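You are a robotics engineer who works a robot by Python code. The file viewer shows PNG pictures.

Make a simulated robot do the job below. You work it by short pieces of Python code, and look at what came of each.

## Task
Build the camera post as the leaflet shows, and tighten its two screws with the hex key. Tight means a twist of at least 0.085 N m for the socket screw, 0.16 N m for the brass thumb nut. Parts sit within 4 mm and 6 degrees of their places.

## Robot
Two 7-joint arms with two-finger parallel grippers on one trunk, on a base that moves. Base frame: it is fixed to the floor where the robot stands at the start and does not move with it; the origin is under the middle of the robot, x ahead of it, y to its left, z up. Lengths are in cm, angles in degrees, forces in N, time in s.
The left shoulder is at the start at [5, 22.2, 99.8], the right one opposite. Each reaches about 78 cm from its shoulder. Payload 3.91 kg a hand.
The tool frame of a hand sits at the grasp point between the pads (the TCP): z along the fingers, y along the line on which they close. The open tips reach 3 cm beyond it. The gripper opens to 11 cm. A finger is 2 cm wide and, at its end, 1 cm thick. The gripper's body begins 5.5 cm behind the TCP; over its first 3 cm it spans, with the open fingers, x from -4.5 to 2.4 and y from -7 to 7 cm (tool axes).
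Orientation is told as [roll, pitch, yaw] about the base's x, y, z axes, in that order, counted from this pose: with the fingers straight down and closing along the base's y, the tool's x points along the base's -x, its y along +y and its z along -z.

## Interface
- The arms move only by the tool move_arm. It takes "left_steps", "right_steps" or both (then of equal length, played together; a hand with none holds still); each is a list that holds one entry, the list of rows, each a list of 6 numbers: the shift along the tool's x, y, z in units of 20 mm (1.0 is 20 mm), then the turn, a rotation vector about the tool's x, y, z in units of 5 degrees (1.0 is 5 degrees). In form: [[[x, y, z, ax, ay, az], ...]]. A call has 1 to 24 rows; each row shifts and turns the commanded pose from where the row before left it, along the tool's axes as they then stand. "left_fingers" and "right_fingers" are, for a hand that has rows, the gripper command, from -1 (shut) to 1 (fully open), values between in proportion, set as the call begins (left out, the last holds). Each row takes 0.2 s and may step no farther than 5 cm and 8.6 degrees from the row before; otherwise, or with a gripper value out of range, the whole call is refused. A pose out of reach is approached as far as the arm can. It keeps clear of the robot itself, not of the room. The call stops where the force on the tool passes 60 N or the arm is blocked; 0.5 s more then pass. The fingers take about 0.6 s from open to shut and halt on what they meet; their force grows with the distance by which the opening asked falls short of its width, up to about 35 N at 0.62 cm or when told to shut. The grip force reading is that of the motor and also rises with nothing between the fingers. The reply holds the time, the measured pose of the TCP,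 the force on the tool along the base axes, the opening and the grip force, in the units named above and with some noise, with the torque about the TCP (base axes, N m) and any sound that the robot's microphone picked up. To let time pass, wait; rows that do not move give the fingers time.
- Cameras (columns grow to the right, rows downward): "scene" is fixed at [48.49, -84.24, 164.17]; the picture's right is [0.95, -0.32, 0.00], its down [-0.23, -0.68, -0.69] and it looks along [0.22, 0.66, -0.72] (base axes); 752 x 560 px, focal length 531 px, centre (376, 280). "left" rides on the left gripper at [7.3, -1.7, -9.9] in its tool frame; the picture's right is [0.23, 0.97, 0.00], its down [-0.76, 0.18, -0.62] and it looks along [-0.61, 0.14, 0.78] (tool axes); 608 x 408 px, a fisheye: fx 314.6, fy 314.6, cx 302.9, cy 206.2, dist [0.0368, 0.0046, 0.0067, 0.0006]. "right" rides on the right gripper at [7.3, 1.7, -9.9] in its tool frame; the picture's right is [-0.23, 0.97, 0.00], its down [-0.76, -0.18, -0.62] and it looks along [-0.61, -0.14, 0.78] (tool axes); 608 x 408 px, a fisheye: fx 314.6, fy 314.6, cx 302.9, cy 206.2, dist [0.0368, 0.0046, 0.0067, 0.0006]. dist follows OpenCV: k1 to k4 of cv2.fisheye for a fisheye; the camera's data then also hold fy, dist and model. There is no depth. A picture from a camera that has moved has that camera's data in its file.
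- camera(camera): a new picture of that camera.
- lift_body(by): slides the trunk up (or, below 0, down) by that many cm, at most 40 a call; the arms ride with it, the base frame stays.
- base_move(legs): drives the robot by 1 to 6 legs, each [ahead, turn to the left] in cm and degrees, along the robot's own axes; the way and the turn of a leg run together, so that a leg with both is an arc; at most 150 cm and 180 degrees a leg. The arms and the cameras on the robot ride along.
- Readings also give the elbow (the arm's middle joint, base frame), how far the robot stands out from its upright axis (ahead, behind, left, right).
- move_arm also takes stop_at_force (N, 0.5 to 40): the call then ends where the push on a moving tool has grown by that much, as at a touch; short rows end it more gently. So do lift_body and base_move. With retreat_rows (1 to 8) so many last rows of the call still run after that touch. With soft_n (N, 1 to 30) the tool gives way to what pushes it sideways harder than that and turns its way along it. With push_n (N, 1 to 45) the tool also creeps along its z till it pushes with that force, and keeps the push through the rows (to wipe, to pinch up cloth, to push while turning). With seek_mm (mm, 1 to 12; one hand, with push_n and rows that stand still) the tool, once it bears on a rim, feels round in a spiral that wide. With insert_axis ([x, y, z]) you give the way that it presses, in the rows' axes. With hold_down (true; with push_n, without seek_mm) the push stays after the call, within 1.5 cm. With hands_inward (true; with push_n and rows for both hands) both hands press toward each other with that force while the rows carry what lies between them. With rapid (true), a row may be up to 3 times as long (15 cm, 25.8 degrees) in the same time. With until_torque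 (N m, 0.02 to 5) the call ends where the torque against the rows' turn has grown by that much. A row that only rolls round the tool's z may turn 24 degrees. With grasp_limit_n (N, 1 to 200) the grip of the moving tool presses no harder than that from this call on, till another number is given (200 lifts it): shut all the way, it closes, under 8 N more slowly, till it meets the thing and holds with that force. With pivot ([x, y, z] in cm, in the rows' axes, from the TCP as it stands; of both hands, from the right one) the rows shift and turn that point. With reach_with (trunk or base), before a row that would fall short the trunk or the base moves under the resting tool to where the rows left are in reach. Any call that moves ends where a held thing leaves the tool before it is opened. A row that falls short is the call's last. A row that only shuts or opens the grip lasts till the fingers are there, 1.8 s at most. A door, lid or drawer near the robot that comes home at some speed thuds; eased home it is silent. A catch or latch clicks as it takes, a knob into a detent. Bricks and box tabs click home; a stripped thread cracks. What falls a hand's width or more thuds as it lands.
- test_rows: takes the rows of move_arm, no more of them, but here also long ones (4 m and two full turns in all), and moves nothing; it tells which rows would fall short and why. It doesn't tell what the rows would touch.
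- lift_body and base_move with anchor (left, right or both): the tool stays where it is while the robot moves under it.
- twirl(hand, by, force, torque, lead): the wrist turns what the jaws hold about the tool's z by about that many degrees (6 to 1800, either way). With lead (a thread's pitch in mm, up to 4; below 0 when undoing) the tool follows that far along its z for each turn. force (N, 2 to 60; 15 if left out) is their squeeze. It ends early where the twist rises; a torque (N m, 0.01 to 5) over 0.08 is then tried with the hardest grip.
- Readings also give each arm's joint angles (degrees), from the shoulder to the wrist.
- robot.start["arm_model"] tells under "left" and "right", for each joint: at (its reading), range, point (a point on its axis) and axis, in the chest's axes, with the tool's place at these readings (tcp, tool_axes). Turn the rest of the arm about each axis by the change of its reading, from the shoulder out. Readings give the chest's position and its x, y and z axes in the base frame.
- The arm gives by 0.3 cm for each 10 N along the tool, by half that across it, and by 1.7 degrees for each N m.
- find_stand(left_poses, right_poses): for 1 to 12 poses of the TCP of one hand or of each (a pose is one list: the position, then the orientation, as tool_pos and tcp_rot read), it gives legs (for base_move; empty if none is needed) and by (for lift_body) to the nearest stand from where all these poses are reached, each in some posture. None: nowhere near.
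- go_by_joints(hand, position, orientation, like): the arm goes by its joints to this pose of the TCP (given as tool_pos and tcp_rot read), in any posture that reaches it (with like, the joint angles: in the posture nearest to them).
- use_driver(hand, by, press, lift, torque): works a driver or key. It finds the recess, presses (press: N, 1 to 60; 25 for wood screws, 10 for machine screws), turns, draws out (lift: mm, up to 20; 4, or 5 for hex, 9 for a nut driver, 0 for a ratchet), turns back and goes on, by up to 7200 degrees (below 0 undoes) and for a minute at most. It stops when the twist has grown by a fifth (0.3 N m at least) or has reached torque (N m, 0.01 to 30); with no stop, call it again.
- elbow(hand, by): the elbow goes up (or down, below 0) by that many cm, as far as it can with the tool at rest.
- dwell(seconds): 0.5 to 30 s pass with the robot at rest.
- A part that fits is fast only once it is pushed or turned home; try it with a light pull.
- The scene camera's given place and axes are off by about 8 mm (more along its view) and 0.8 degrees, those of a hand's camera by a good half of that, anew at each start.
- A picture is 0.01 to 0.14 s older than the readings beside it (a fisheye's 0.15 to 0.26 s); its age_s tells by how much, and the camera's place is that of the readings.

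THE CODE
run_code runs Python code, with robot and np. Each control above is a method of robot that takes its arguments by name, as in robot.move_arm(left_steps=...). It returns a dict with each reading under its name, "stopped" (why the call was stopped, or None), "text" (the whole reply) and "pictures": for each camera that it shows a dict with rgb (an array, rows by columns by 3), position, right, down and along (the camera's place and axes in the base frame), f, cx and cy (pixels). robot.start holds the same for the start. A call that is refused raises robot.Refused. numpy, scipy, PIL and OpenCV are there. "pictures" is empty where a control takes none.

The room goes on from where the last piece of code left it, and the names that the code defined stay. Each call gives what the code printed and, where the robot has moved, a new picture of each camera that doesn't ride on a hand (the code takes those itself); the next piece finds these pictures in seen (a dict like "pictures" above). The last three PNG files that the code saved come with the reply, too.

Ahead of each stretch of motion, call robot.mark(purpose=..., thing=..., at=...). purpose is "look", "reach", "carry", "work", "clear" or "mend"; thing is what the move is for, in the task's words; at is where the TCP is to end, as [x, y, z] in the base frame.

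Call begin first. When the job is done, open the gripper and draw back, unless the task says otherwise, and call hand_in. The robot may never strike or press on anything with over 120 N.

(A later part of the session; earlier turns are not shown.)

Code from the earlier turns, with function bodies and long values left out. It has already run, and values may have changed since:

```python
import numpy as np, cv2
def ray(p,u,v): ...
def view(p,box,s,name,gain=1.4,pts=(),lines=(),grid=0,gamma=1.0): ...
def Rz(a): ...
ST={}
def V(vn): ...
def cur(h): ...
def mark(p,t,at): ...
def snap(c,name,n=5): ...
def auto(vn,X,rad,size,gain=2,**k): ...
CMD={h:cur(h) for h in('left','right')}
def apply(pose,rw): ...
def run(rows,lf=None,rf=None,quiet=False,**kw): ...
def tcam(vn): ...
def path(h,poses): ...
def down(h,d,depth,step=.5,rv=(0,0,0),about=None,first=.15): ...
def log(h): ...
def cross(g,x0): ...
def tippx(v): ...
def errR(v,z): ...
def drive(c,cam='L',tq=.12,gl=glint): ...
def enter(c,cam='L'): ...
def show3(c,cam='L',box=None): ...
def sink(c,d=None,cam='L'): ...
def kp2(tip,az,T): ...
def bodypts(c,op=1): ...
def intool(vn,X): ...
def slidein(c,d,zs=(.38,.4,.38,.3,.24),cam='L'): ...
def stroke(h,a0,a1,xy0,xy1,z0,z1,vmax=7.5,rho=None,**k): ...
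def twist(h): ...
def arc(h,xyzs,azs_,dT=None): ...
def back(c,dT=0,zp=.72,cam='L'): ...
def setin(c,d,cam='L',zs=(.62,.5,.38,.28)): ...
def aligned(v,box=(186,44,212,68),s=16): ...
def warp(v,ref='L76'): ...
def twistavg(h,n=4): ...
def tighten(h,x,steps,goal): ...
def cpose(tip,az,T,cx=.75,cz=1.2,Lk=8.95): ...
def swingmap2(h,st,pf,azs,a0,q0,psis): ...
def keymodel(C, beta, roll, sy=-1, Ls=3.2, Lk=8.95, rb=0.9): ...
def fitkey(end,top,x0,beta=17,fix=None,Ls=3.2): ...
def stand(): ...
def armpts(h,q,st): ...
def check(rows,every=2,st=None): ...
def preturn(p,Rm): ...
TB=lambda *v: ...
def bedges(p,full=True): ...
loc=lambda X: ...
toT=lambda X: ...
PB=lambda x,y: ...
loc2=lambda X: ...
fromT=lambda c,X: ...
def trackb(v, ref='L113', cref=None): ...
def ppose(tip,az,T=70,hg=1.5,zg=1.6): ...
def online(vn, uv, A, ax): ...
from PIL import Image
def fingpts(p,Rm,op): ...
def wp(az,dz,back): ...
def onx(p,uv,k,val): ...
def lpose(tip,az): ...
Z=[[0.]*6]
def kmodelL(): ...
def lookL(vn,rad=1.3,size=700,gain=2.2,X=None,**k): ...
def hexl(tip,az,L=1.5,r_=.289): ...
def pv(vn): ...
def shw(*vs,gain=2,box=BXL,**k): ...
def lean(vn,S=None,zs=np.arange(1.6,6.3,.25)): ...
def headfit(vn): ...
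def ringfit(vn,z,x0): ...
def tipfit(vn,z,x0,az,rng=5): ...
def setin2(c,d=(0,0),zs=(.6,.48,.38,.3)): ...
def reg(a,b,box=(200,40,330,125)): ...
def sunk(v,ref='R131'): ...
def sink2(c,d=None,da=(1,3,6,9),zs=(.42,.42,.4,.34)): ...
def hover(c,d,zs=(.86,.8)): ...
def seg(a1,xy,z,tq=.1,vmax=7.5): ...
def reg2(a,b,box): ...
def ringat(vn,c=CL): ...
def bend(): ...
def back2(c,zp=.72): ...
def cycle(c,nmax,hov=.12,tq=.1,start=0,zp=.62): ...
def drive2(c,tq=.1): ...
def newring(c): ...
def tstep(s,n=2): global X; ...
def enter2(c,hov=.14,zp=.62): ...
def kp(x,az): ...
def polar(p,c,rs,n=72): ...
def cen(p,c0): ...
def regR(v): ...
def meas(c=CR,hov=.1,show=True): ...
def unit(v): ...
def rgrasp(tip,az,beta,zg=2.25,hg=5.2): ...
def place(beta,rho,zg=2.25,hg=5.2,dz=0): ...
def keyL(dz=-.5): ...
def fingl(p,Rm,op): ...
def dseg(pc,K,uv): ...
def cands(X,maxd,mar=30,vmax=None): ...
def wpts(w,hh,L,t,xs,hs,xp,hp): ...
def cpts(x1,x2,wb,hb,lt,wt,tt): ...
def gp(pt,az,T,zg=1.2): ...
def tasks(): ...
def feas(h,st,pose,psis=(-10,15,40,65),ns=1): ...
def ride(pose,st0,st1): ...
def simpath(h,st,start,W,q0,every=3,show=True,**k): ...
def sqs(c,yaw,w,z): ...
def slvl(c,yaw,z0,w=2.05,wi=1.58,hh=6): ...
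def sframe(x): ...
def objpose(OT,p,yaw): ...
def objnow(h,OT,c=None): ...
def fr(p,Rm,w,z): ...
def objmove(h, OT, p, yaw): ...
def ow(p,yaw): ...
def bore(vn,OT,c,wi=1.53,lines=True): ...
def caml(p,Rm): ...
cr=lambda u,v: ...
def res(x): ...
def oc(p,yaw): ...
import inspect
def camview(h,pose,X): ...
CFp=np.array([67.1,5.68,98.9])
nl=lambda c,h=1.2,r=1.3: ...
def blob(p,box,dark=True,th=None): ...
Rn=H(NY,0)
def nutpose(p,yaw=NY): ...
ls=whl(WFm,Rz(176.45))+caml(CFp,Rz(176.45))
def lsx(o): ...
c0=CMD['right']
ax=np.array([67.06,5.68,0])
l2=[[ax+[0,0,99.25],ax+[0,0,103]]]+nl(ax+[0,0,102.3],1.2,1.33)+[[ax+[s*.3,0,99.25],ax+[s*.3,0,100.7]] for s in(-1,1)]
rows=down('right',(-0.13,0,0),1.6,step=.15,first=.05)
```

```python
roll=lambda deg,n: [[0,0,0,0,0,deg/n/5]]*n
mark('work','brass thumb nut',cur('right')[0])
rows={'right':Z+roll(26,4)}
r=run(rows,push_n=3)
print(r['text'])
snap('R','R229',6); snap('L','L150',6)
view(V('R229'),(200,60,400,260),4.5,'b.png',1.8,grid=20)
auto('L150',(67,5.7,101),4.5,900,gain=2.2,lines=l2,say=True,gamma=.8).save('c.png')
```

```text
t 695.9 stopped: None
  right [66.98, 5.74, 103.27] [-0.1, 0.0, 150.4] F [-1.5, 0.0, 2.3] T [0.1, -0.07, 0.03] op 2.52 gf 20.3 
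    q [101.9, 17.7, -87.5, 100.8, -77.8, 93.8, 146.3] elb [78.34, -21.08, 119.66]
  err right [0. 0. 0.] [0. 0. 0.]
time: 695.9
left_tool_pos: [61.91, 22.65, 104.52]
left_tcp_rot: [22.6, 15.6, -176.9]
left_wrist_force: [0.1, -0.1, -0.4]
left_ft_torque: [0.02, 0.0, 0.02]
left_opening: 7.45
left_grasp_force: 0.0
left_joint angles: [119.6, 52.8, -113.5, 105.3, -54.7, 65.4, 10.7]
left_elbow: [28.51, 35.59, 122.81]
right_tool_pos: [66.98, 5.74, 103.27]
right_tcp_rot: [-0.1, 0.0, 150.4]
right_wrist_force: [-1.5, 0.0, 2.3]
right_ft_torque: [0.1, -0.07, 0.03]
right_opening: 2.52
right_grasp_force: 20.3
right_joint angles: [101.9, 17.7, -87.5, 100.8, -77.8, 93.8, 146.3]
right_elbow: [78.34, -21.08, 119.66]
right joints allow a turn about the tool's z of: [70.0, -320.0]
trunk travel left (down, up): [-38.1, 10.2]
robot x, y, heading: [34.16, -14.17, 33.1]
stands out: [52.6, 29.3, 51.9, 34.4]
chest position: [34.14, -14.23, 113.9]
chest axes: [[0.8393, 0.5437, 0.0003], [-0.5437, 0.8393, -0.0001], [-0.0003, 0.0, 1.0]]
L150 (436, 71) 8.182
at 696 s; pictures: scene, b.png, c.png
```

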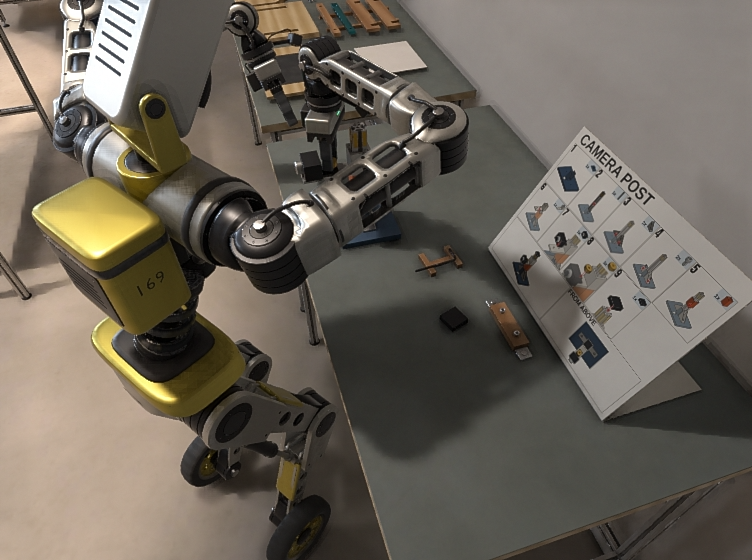

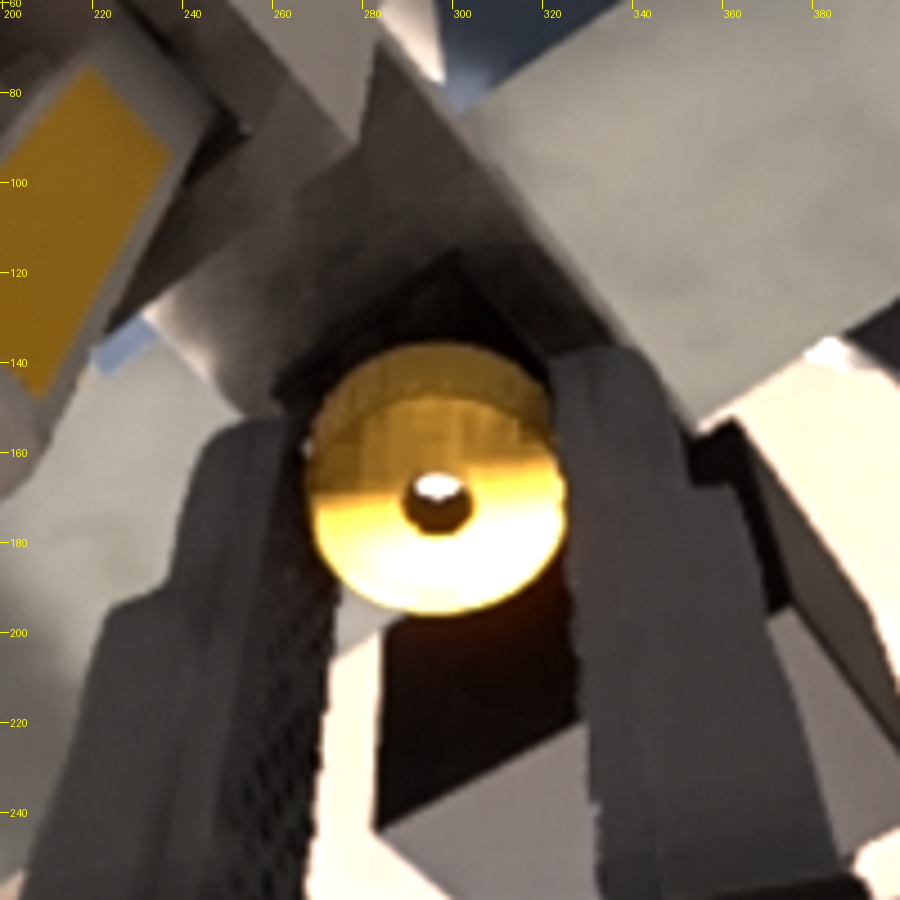

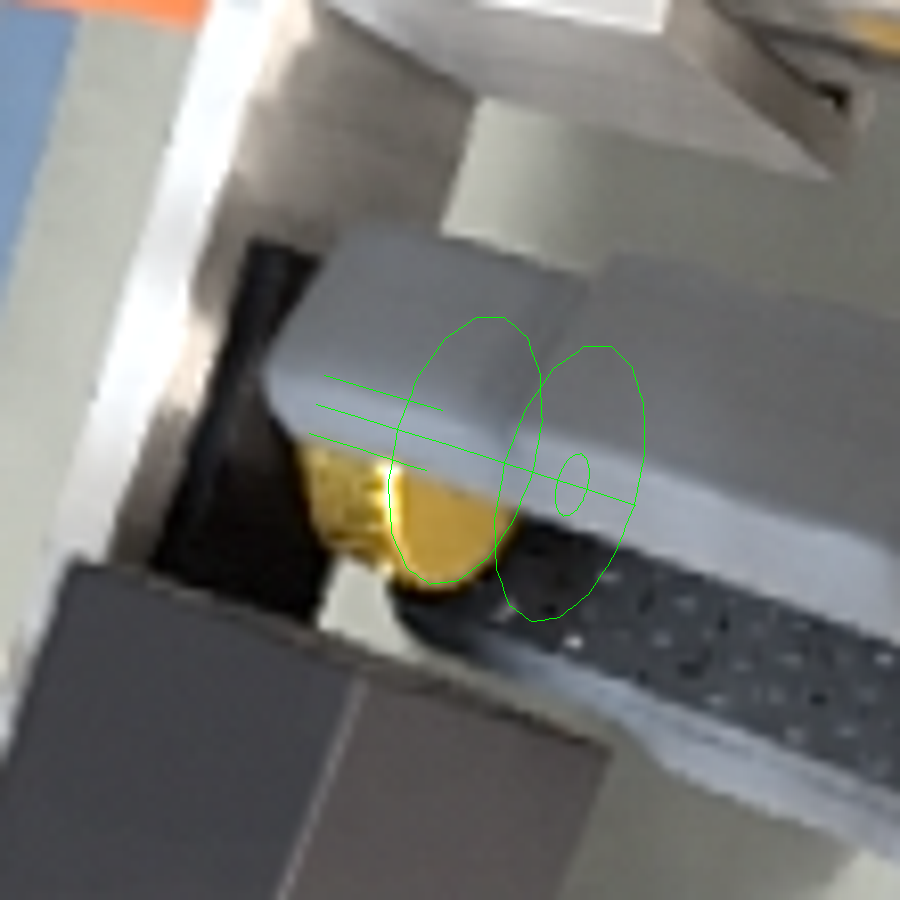

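```python
NS=0
def yawr(): return ST['right_tcp_rot'][2]%360
def line(tag,r): print(tag,r['time'],r['right_tool_pos'],'yaw',round(yawr(),1),'F',r['right_wrist_force'],'T',r['right_ft_torque'],'op',r['right_opening'],'gf',r['right_grasp_force'],r['stopped'] or '', [l for l in r['text'].split('\n') if 'sound' in l or 'hear' in l])
def cycle(back=48,fw=48,dz=0,grip=2.42,op=3.15,tq=.1,dxy=(0,0),verbose=True):
    global NS
    rw=Z+roll(-back,int(np.ceil(back/24)))
    if dz or any(dxy):
        Rm=apply(cur('right'),rw)[1]
        rw=rw+[[float(x) for x in Rm.T@np.array([dxy[0],dxy[1],-dz])/2]+[0,0,0]]
    r=run({'right':rw},rf=op,quiet=True,grasp_limit_n=200)
    if verbose: line('b',r)
    if r['stopped']: return r
    r=run({'right':Z+roll(fw,int(np.ceil(fw/24)))},rf=grip,quiet=True,until_torque=tq)
    NS+=1; line('f%d'%NS,r)
    return r
r=cycle(back=50)
snap('R','R230',4); snap('L','L151',4)
view(V('R230'),(200,60,400,260),4.5,'b.png',1.8,grid=20)
auto('L151',(67,5.7,101),4.5,900,gain=2.2,lines=nl(ax+[0,0,101.1],1.2,1.33),say=True,gamma=.8).save('c.png')
```

```text
b 697.3 [67.12, 5.64, 103.14] yaw 200.6 F [-0.7, -0.1, 0.1] T [-0.03, 0.01, 0.04] op 3.11 gf 0.0  []
f1 698.4 [67.1, 5.76, 103.21] yaw 152.4 F [0.8, -1.4, 1.3] T [-0.07, -0.01, 0.03] op 2.54 gf 4.7  []
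L151 (436, 71) 8.182
at 698 s; pictures: scene, b.png, c.png
```

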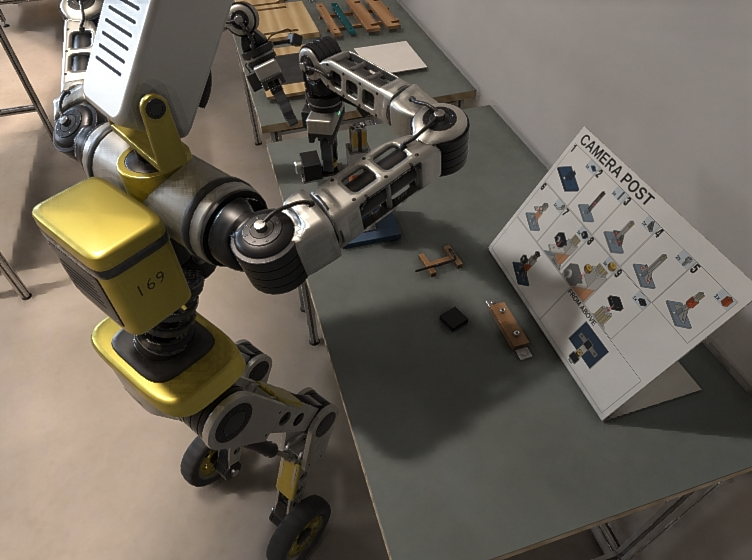

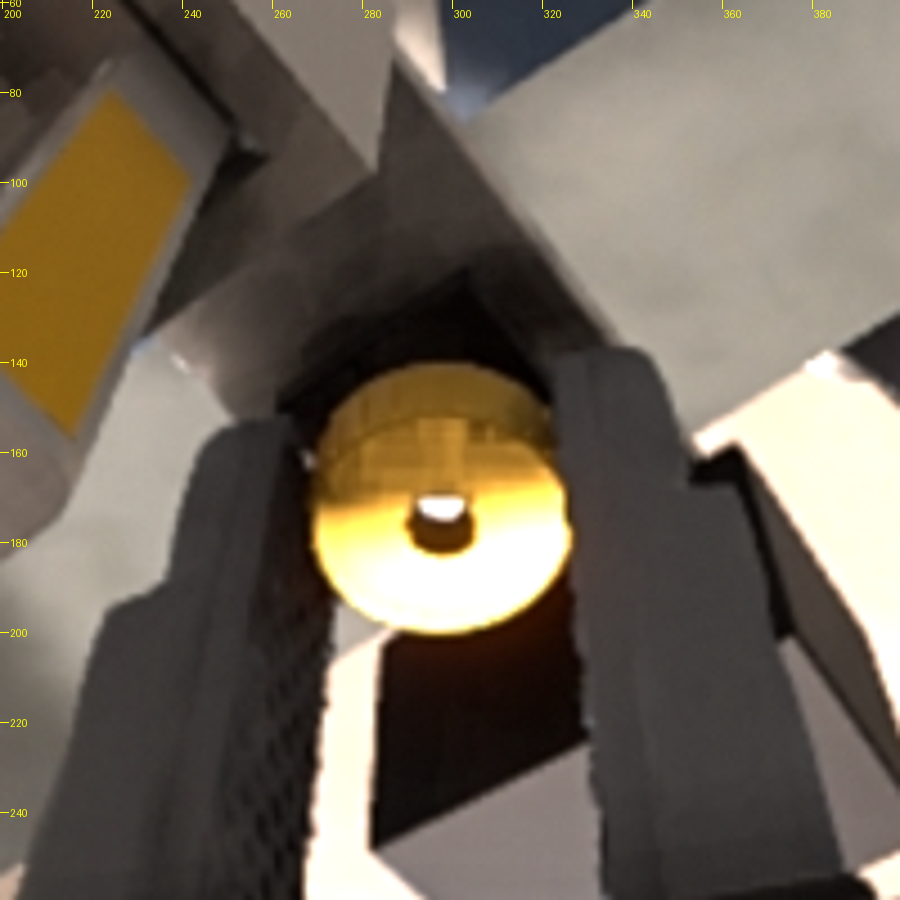

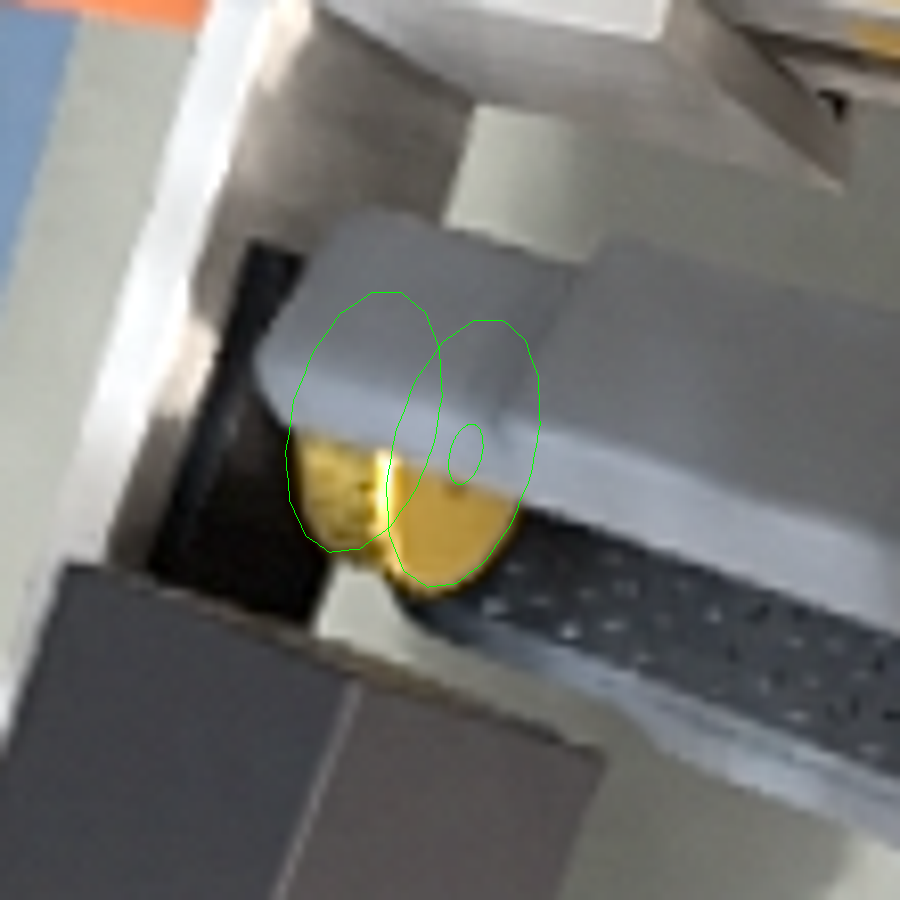

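```python
for k in range(7):
    r=cycle(grip=2.33,verbose=(k==0))
    if r['stopped']: break
snap('R','R231',4); snap('L','L152',4)
def pair(va,vb,box,s,name,gain=1.8,**k):
    a=view(V(va),box,s,None,gain,**k);b=view(V(vb),box,s,None,gain,**k)
    W=Image.new('RGB',(a.width*2,a.height));W.paste(a,(0,0));W.paste(b,(a.width,0));W.save(name)
pair('R230','R231',(255,130,335,210),8,'b.png',1.2,grid=10)
pair('L151','L152',(460,110,520,160),11,'c.png',2.0,grid=10,gamma=.8)
```

```text
b 699.5 [67.04, 5.66, 103.1] yaw 200.8 F [0.3, -1.2, 0.9] T [-0.01, -0.02, -0.01] op 3.16 gf 0.0  []
f2 700.8 [67.08, 5.68, 103.1] yaw 152.4 F [-0.1, 1.1, 0.6] T [0.04, -0.01, 0.04] op 2.5 gf 10.0  []
f3 703.4 [67.06, 5.7, 103.06] yaw 152.5 F [0.2, 0.5, -0.8] T [0.07, -0.03, 0.0] op 2.57 gf 10.2  []
f4 706.0 [67.03, 5.69, 103.09] yaw 152.2 F [2.7, 0.0, 1.0] T [0.05, -0.08, 0.03] op 2.47 gf 10.2  []
f5 709.0 [66.96, 5.66, 103.11] yaw 152.5 F [0.2, -0.3, -1.4] T [0.02, 0.01, 0.05] op 2.54 gf 10.4  []
f6 711.5 [66.92, 5.66, 103.07] yaw 152.6 F [-0.3, 1.2, -0.3] T [0.0, 0.01, -0.01] op 2.51 gf 9.9  []
f7 714.1 [67.08, 5.67, 103.22] yaw 152.2 F [0.6, -0.8, -0.1] T [0.07, -0.07, 0.06] op 2.51 gf 10.5  []
f8 716.5 [67.05, 5.63, 103.1] yaw 152.1 F [2.4, 0.1, -0.8] T [0.03, -0.02, 0.0] op 2.52 gf 10.1  []
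at 716 s; pictures: scene, b.png, c.png
```

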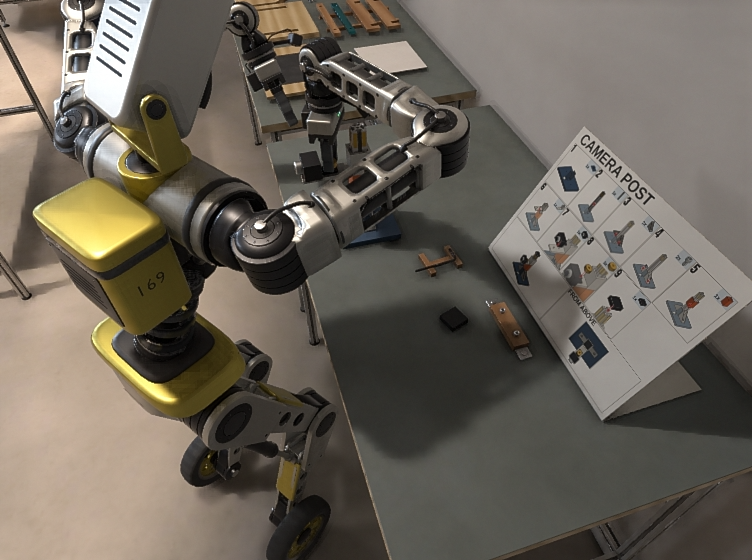

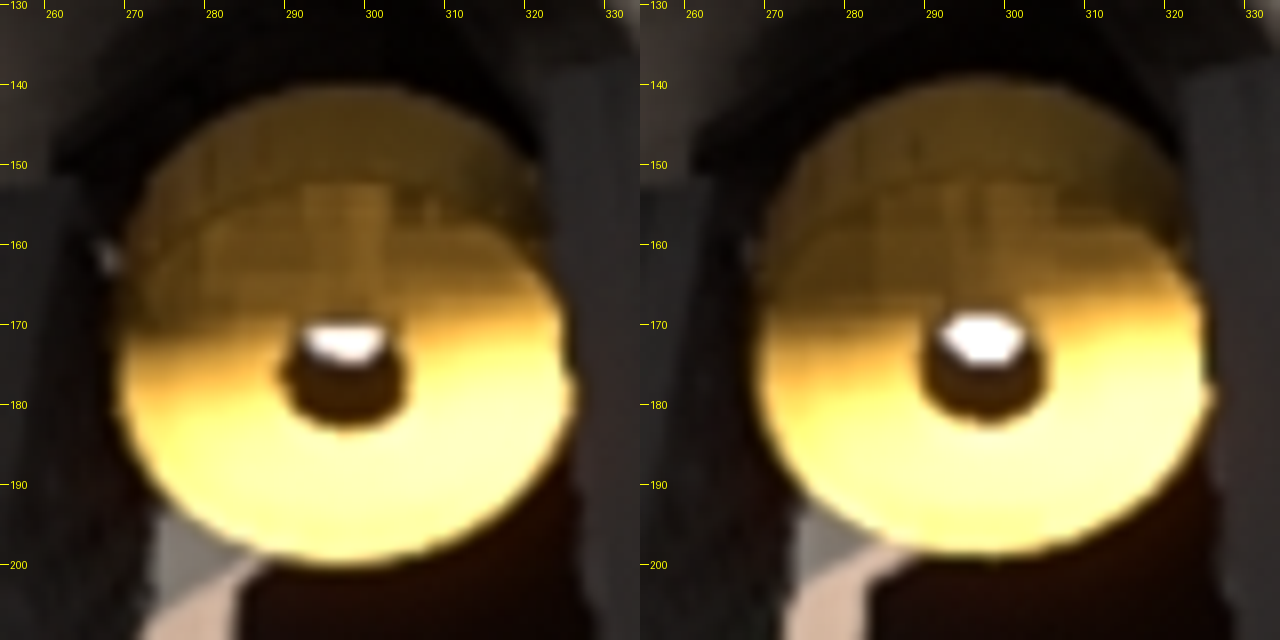

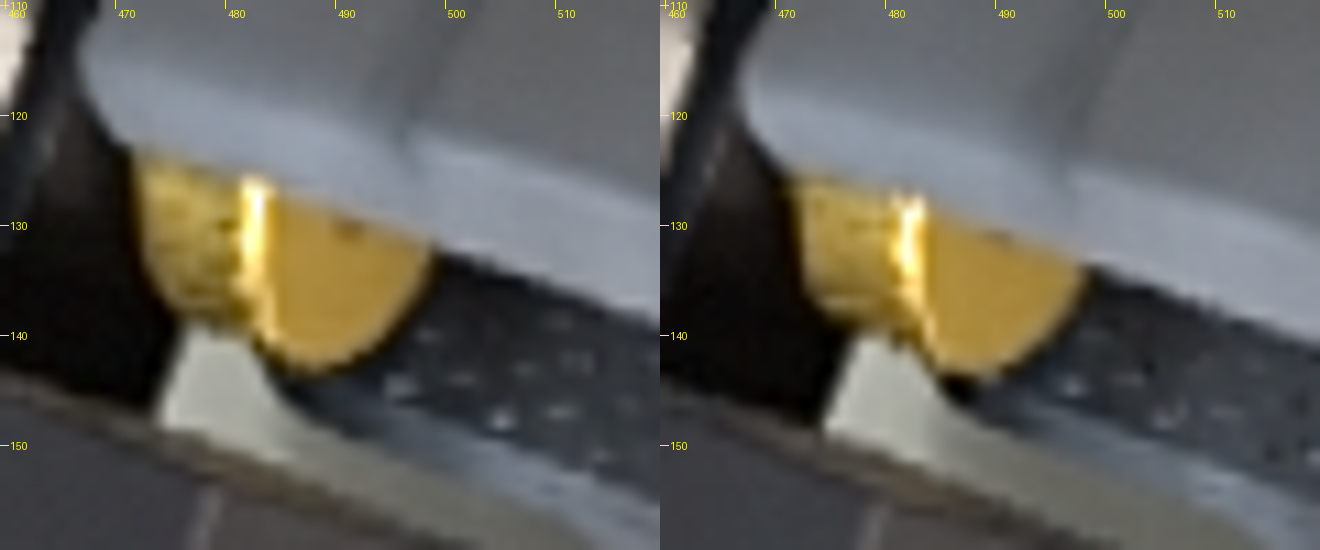

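```python
tc=tcam('R231')
view(tc,(200,120,400,260),5.5,'b.png',3.0,grid=10,gamma=.8)
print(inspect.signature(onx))
def onX(p,u,v,x):
    o,d=ray(p,u,v); return o+d*(x-o[0])/d[0]
for uv in[(322,138),(340,136),(347,142),(352.5,166),(362,166),(372,200),(237,189),(224,194),(245,157),(263,152)]:
    print(uv,onX(tc,*uv,1.0))
```

```text
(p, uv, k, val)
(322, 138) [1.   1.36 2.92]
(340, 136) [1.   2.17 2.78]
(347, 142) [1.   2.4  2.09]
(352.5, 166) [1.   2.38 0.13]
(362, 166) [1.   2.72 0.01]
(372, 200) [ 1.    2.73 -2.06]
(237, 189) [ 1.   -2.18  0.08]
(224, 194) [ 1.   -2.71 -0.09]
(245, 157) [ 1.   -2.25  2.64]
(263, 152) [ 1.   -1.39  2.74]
at 716 s; pictures: b.png
```

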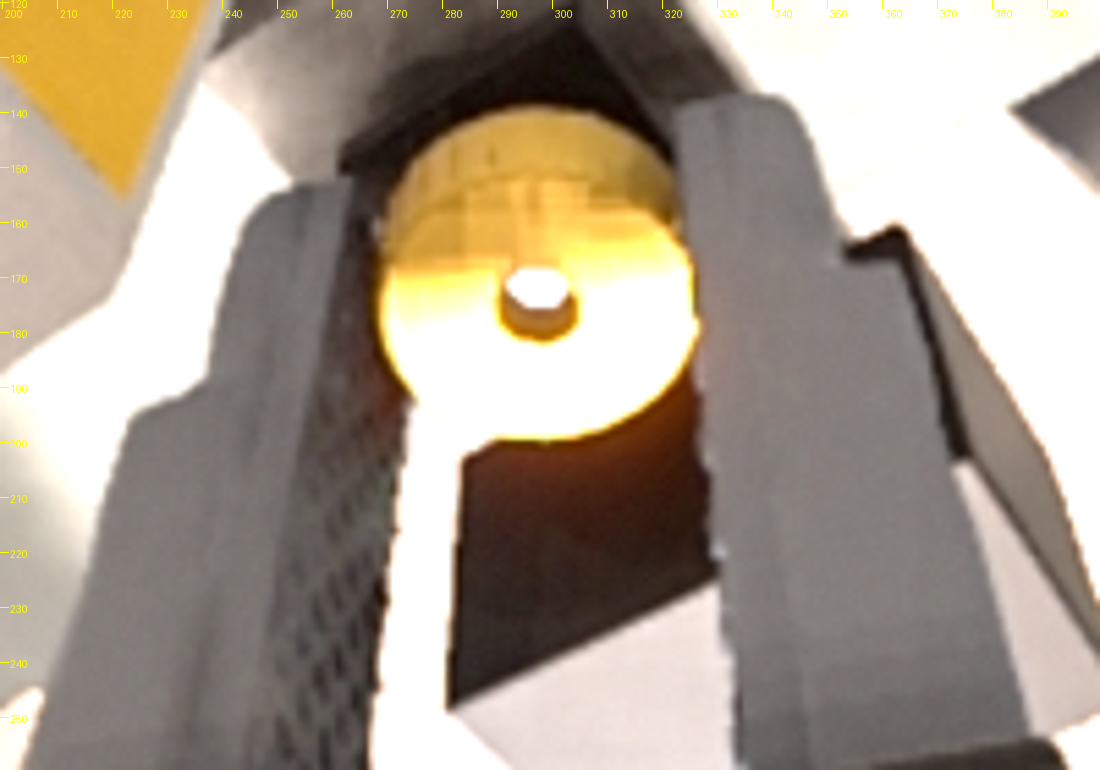

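```python
mark('work','brass thumb nut',(67.05,5.68,102.75))
for k in range(14):
    r=cycle(back=51 if k==0 else 54,fw=54,grip=2.33,verbose=(k<2),dz=0.1 if k%7==3 else 0)
    if r['stopped'] or r['right_ft_torque'][2]>.1: break
snap('R','R232',4); snap('L','L153',4)
pair('R231','R232',(255,130,335,210),8,'b.png',1.2,grid=10)
pair('L152','L153',(450,100,520,160),9.5,'c.png',2.0,grid=10,gamma=.8)
```

```text
b 718.0 [67.01, 5.78, 103.13] yaw 203.7 F [0.6, -0.5, 0.0] T [0.0, 0.01, 0.01] op 3.11 gf 0.0  []
f9 719.4 [67.03, 5.75, 103.14] yaw 149.4 F [0.7, 0.4, -0.2] T [0.04, -0.05, 0.02] op 2.5 gf 5.9  []
b 720.9 [67.05, 5.76, 103.08] yaw 203.6 F [-0.9, -0.2, -0.5] T [-0.01, -0.02, 0.0] op 3.19 gf 0.1  []
f10 722.3 [67.04, 5.74, 103.09] yaw 149.5 F [-0.1, -0.3, 0.1] T [0.04, -0.04, 0.05] op 2.53 gf 10.0  []
f11 724.9 [67.03, 5.73, 103.11] yaw 149.6 F [0.4, -0.3, 1.5] T [0.03, -0.04, 0.07] op 2.51 gf 9.6  []
f12 727.9 [67.02, 5.73, 102.89] yaw 149.6 F [0.2, -0.6, 1.2] T [0.06, -0.02, 0.03] op 2.56 gf 10.6  []
f13 731.0 [66.94, 5.75, 102.97] yaw 149.4 F [-0.4, -0.1, 1.7] T [-0.03, 0.0, 0.0] op 2.5 gf 10.0  []
f14 733.8 [66.95, 5.49, 102.96] yaw 149.6 F [0.1, 0.6, 0.4] T [0.02, 0.0, 0.04] op 2.51 gf 6.4  []
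f15 736.5 [67.03, 5.71, 102.94] yaw 149.3 F [2.5, 0.4, -0.1] T [0.1, -0.12, 0.01] op 2.52 gf 10.5  []
f16 739.2 [66.95, 5.67, 103.08] yaw 149.5 F [0.3, -0.4, -0.9] T [-0.01, 0.0, -0.01] op 2.55 gf 10.1  []
f17 742.1 [66.95, 5.67, 103.07] yaw 149.3 F [-0.4, 0.6, 0.6] T [0.04, -0.07, 0.01] op 2.55 gf 10.0  []
f18 745.2 [66.99, 5.82, 103.01] yaw 149.3 F [-0.7, -0.2, -0.4] T [-0.01, 0.02, 0.03] op 2.5 gf 9.7  []
f19 748.5 [67.09, 5.74, 102.92] yaw 149.4 F [2.4, -0.8, 0.8] T [0.02, -0.05, 0.02] op 2.5 gf 6.5  []
f20 751.4 [67.13, 5.73, 102.91] yaw 149.4 F [1.6, -0.4, -0.2] T [0.03, -0.05, 0.0] op 2.54 gf 10.2  []
f21 754.0 [67.02, 5.62, 102.99] yaw 149.3 F [1.7, -1.1, -1.1] T [0.01, -0.05, 0.03] op 2.51 gf 10.2  []
f22 756.9 [67.03, 5.65, 103.0] yaw 149.4 F [-0.6, 0.7, 0.1] T [0.05, 0.0, 0.03] op 2.52 gf 10.3  []
at 757 s; pictures: scene, b.png, c.png
```

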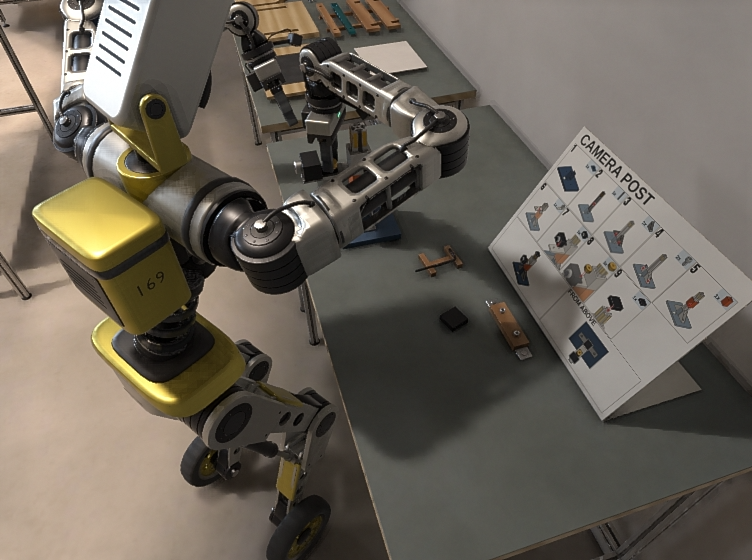

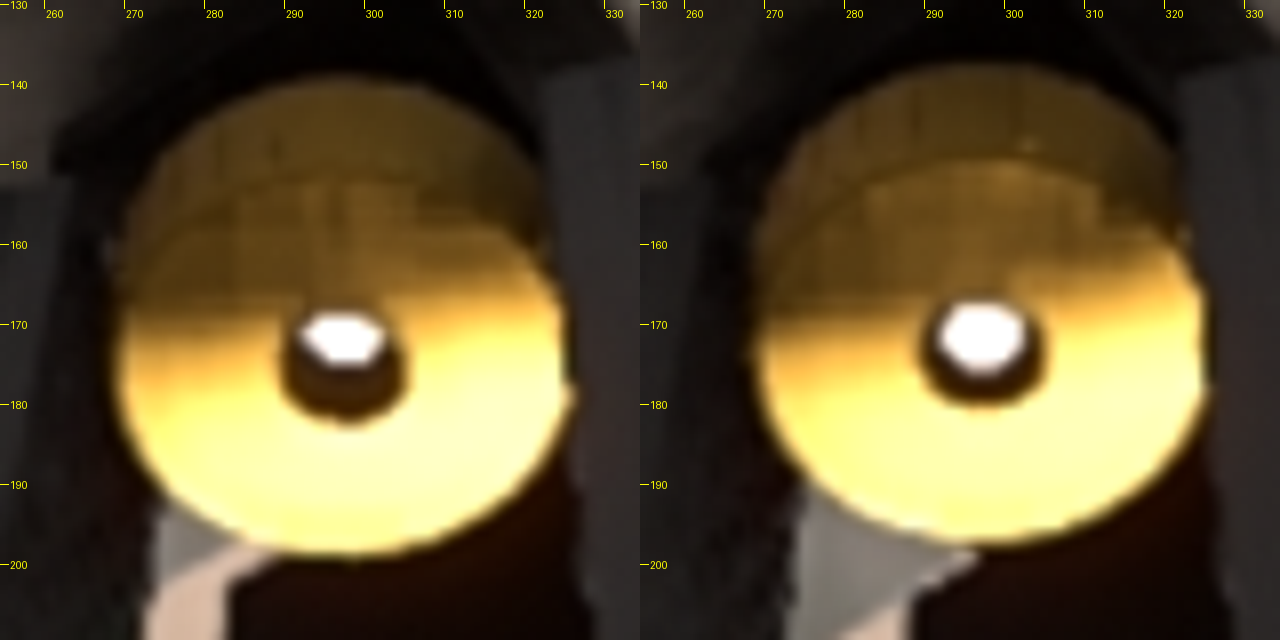

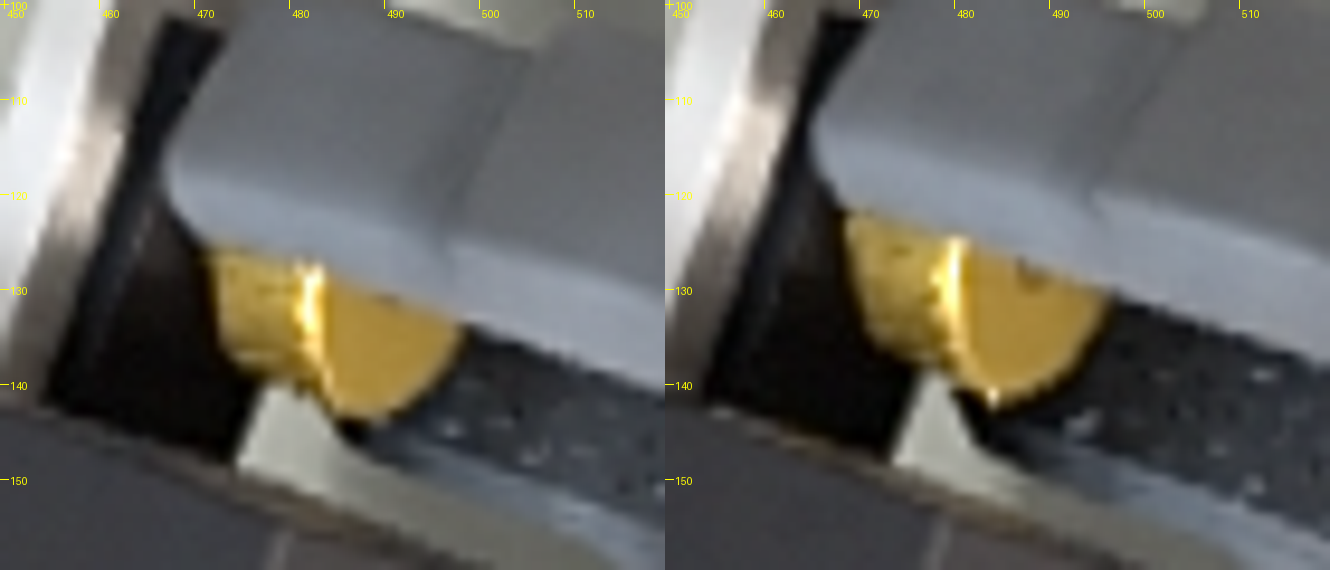

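```python
for k in range(14):
    r=cycle(back=54,fw=54,grip=2.33,verbose=False,dz=0.1 if k%7==2 else 0)
    if r['stopped'] or r['right_ft_torque'][2]>.1: break
snap('R','R233',4); snap('L','L154',4)
pair('R232','R233',(255,130,335,210),8,'b.png',1.2,grid=10)
pair('L153','L154',(450,100,520,160),9.5,'c.png',2.0,grid=10,gamma=.8)
```

```text
f23 759.8 [66.99, 5.62, 103.0] yaw 149.2 F [2.6, -1.1, 0.2] T [-0.02, -0.02, 0.02] op 2.5 gf 5.4  []
f24 762.9 [67.11, 5.61, 103.0] yaw 149.5 F [0.1, -0.7, 0.1] T [0.02, 0.01, 0.05] op 2.5 gf 10.4  []
f25 766.0 [66.99, 5.58, 102.73] yaw 149.6 F [-0.1, 2.7, 1.4] T [0.13, 0.01, 0.06] op 2.53 gf 10.9  []
f26 768.8 [67.09, 5.66, 102.66] yaw 149.5 F [0.1, 0.5, -0.9] T [0.02, -0.01, 0.02] op 2.55 gf 10.5  []
f27 772.4 [67.1, 5.65, 102.89] yaw 149.8 F [-0.7, -0.4, 1.1] T [0.03, -0.02, 0.03] op 2.5 gf 8.9 stopped in row 4 (right hand): the torque grew by the amount asked; the commanded pose is now the measured one []
at 772 s; pictures: scene, b.png, c.png
```

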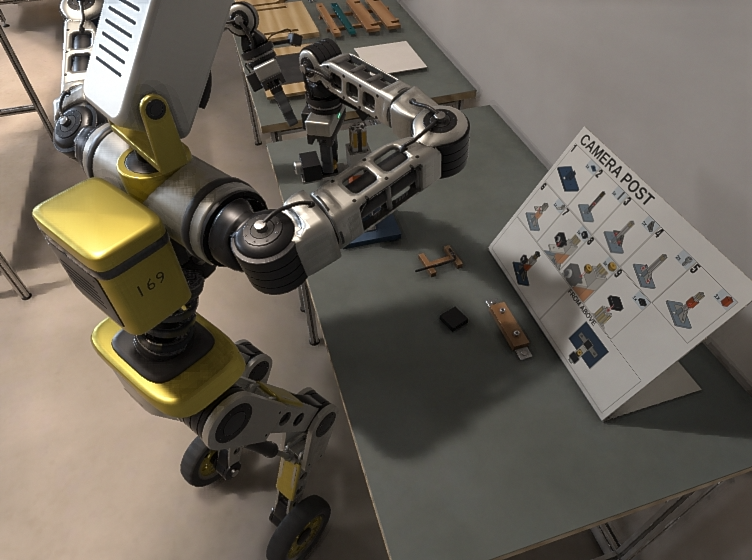

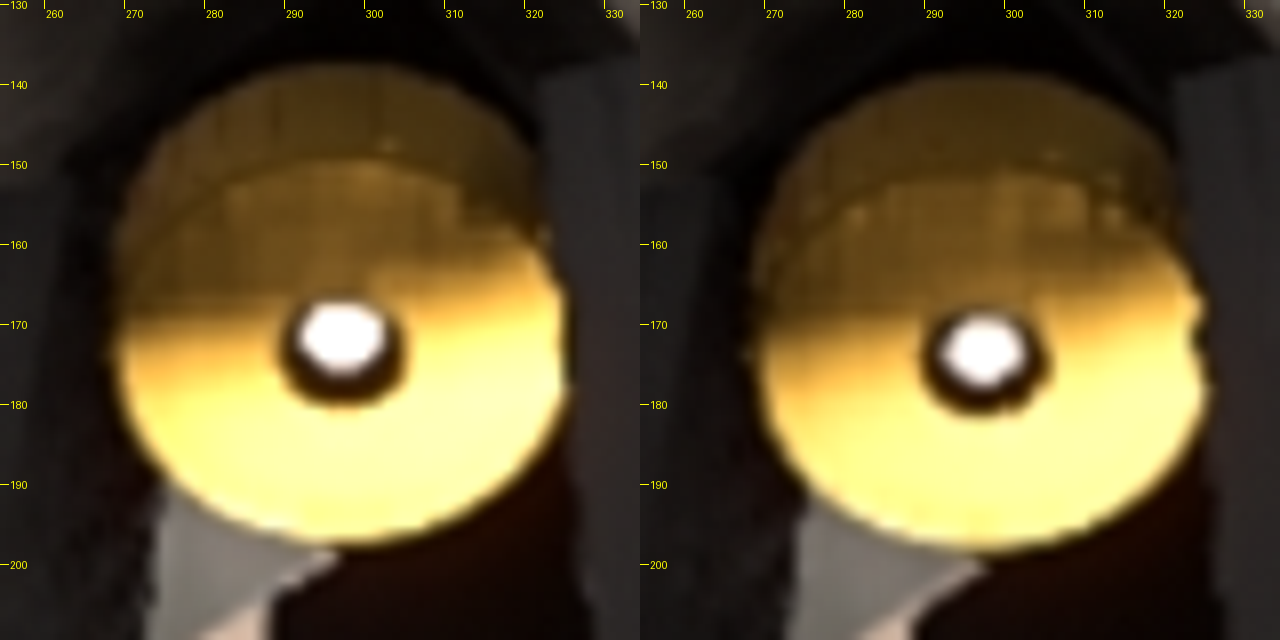

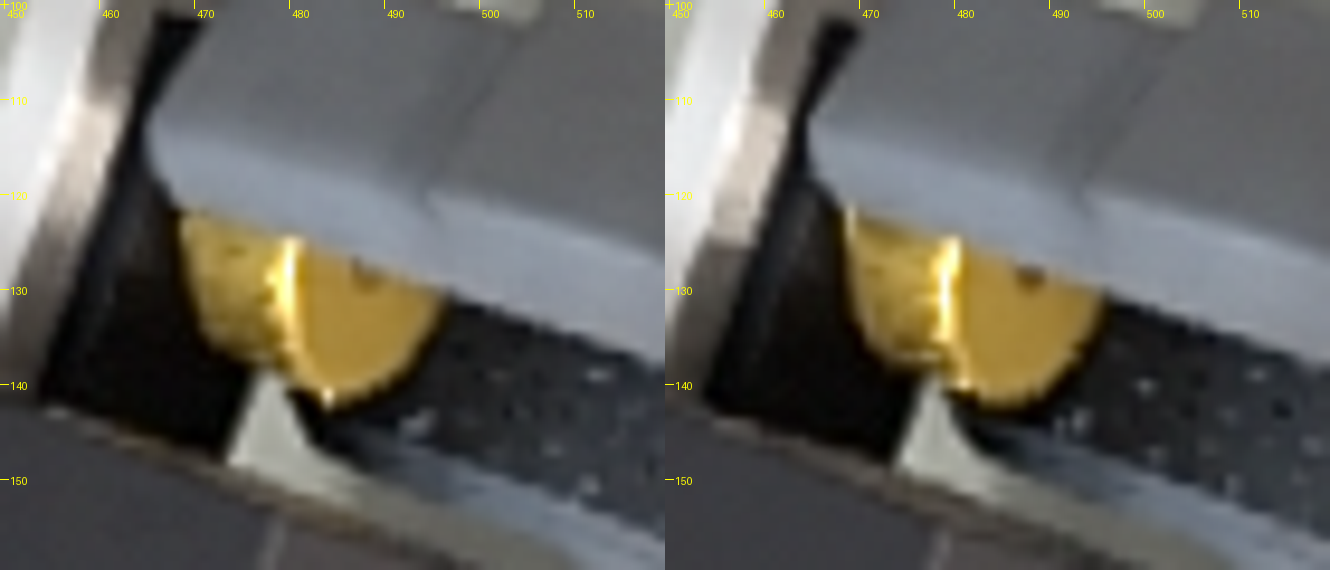

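```python
for k in range(14):
    r=cycle(back=203.5-yawr() if k==0 else 54,fw=54,grip=2.33,verbose=(k==0),dz=0.08 if k==5 else 0,tq=.12)
    if r['stopped'] or r['right_ft_torque'][2]>.1: break
snap('R','R234',4); snap('L','L155',4)
pair('R233','R234',(255,130,335,210),8,'b.png',1.2,grid=10)
pair('L154','L155',(450,100,520,160),9.5,'c.png',2.0,grid=10,gamma=.8)
```

```text
b 773.8 [67.01, 5.59, 102.78] yaw 203.7 F [0.3, -0.8, 0.3] T [0.0, -0.02, 0.0] op 3.19 gf 0.0  []
f28 775.1 [67.01, 5.58, 102.79] yaw 199.9 F [-0.6, -0.7, 0.2] T [-0.03, 0.02, -0.12] op 2.53 gf 10.7 stopped in row 2 (right hand): the torque grew by the amount asked; the commanded pose is now the measured one []
at 775 s; pictures: scene, b.png, c.png
```

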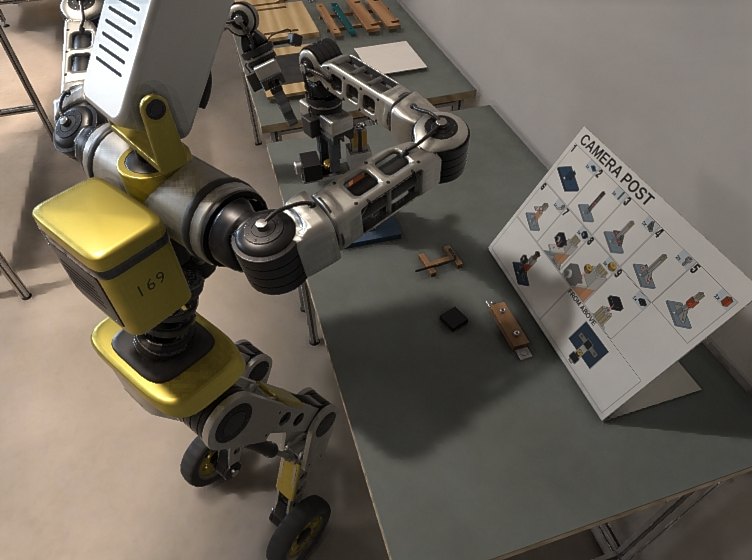

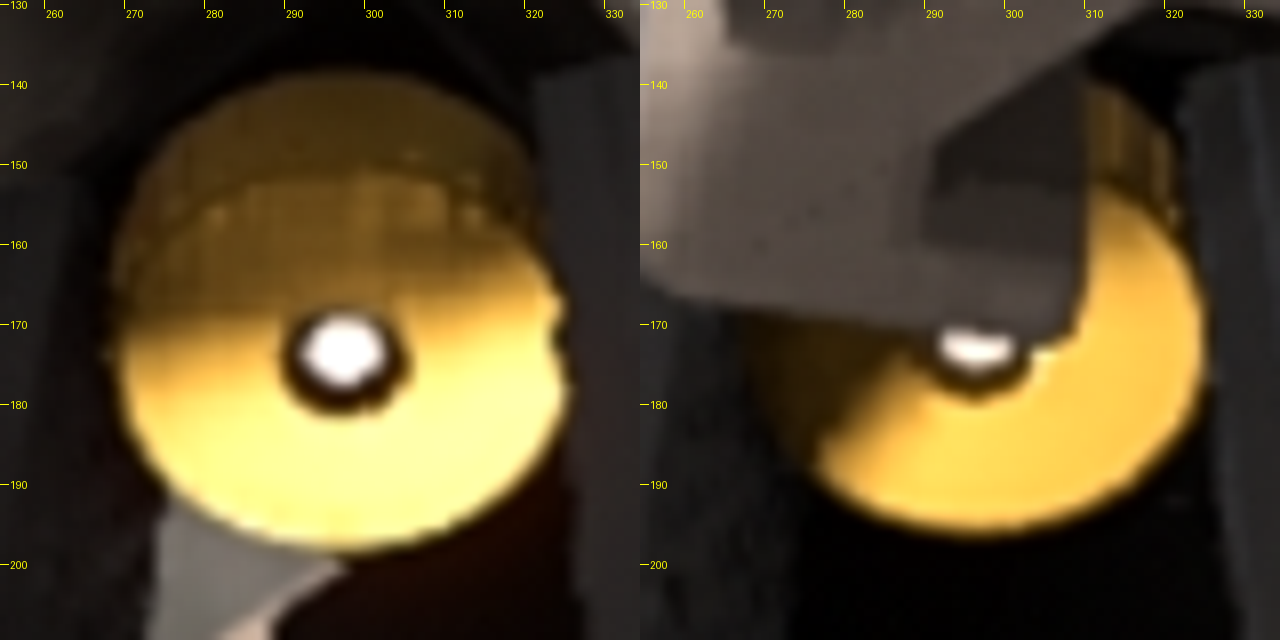

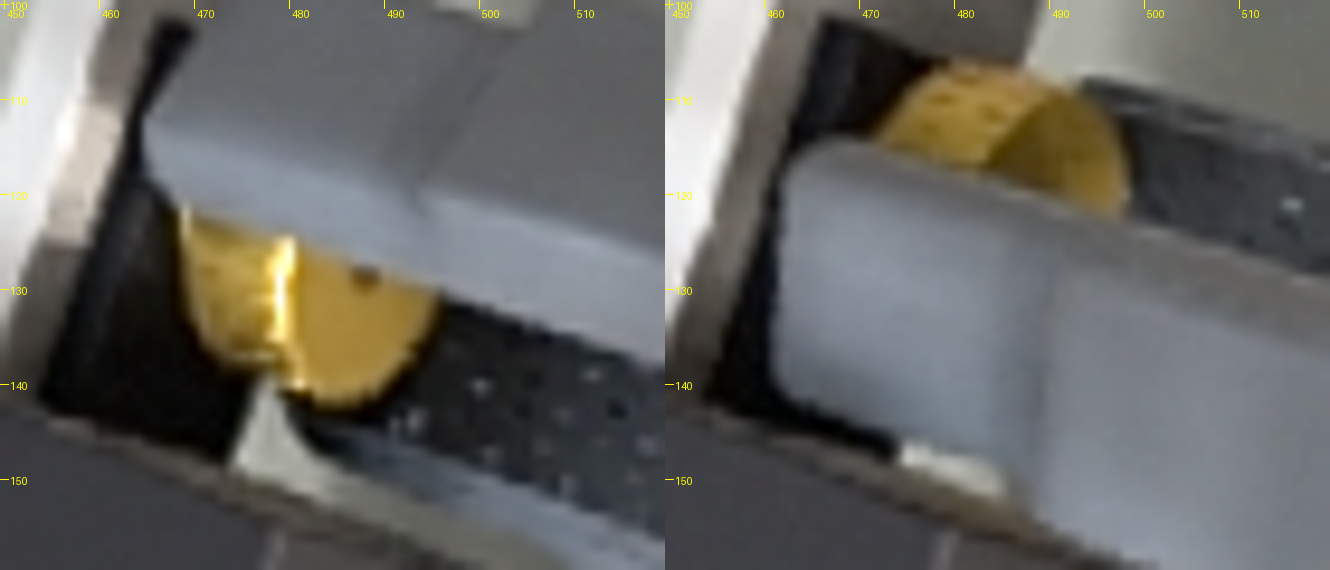

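```python
tabl=[[CFp+Rz(176.45)@v for v in([2.22,1.31,.34],[-1.28,1.31,.34],[-1.28,-1.31,.34],[2.22,-1.31,.34])],[CFp+Rz(176.45)@v for v in([2.22,-1.31,0],[-1.28,-1.31,0])]]
ims=[auto(v,(67,5.7,100),2.6,650,gain=2.6,gamma=.7,lines=nl(ax+[0,0,100.47],1.22,1.33)+tabl) for v in('L154','L155')]
W=Image.new('RGB',(1300,650));W.paste(ims[0],(0,0));W.paste(ims[1],(650,0));W.save('a.png')
snap('S','S227',6)
auto('S227',(67,5.7,100),4,800,gain=2,lines=nl(ax+[0,0,100.47],1.22,1.33)+tabl).save('b.png')
auto('S227',(67,5.7,100),4,800,gain=2).save('c.png')
```

```text
at 775 s; pictures: a.png, b.png, c.png
```

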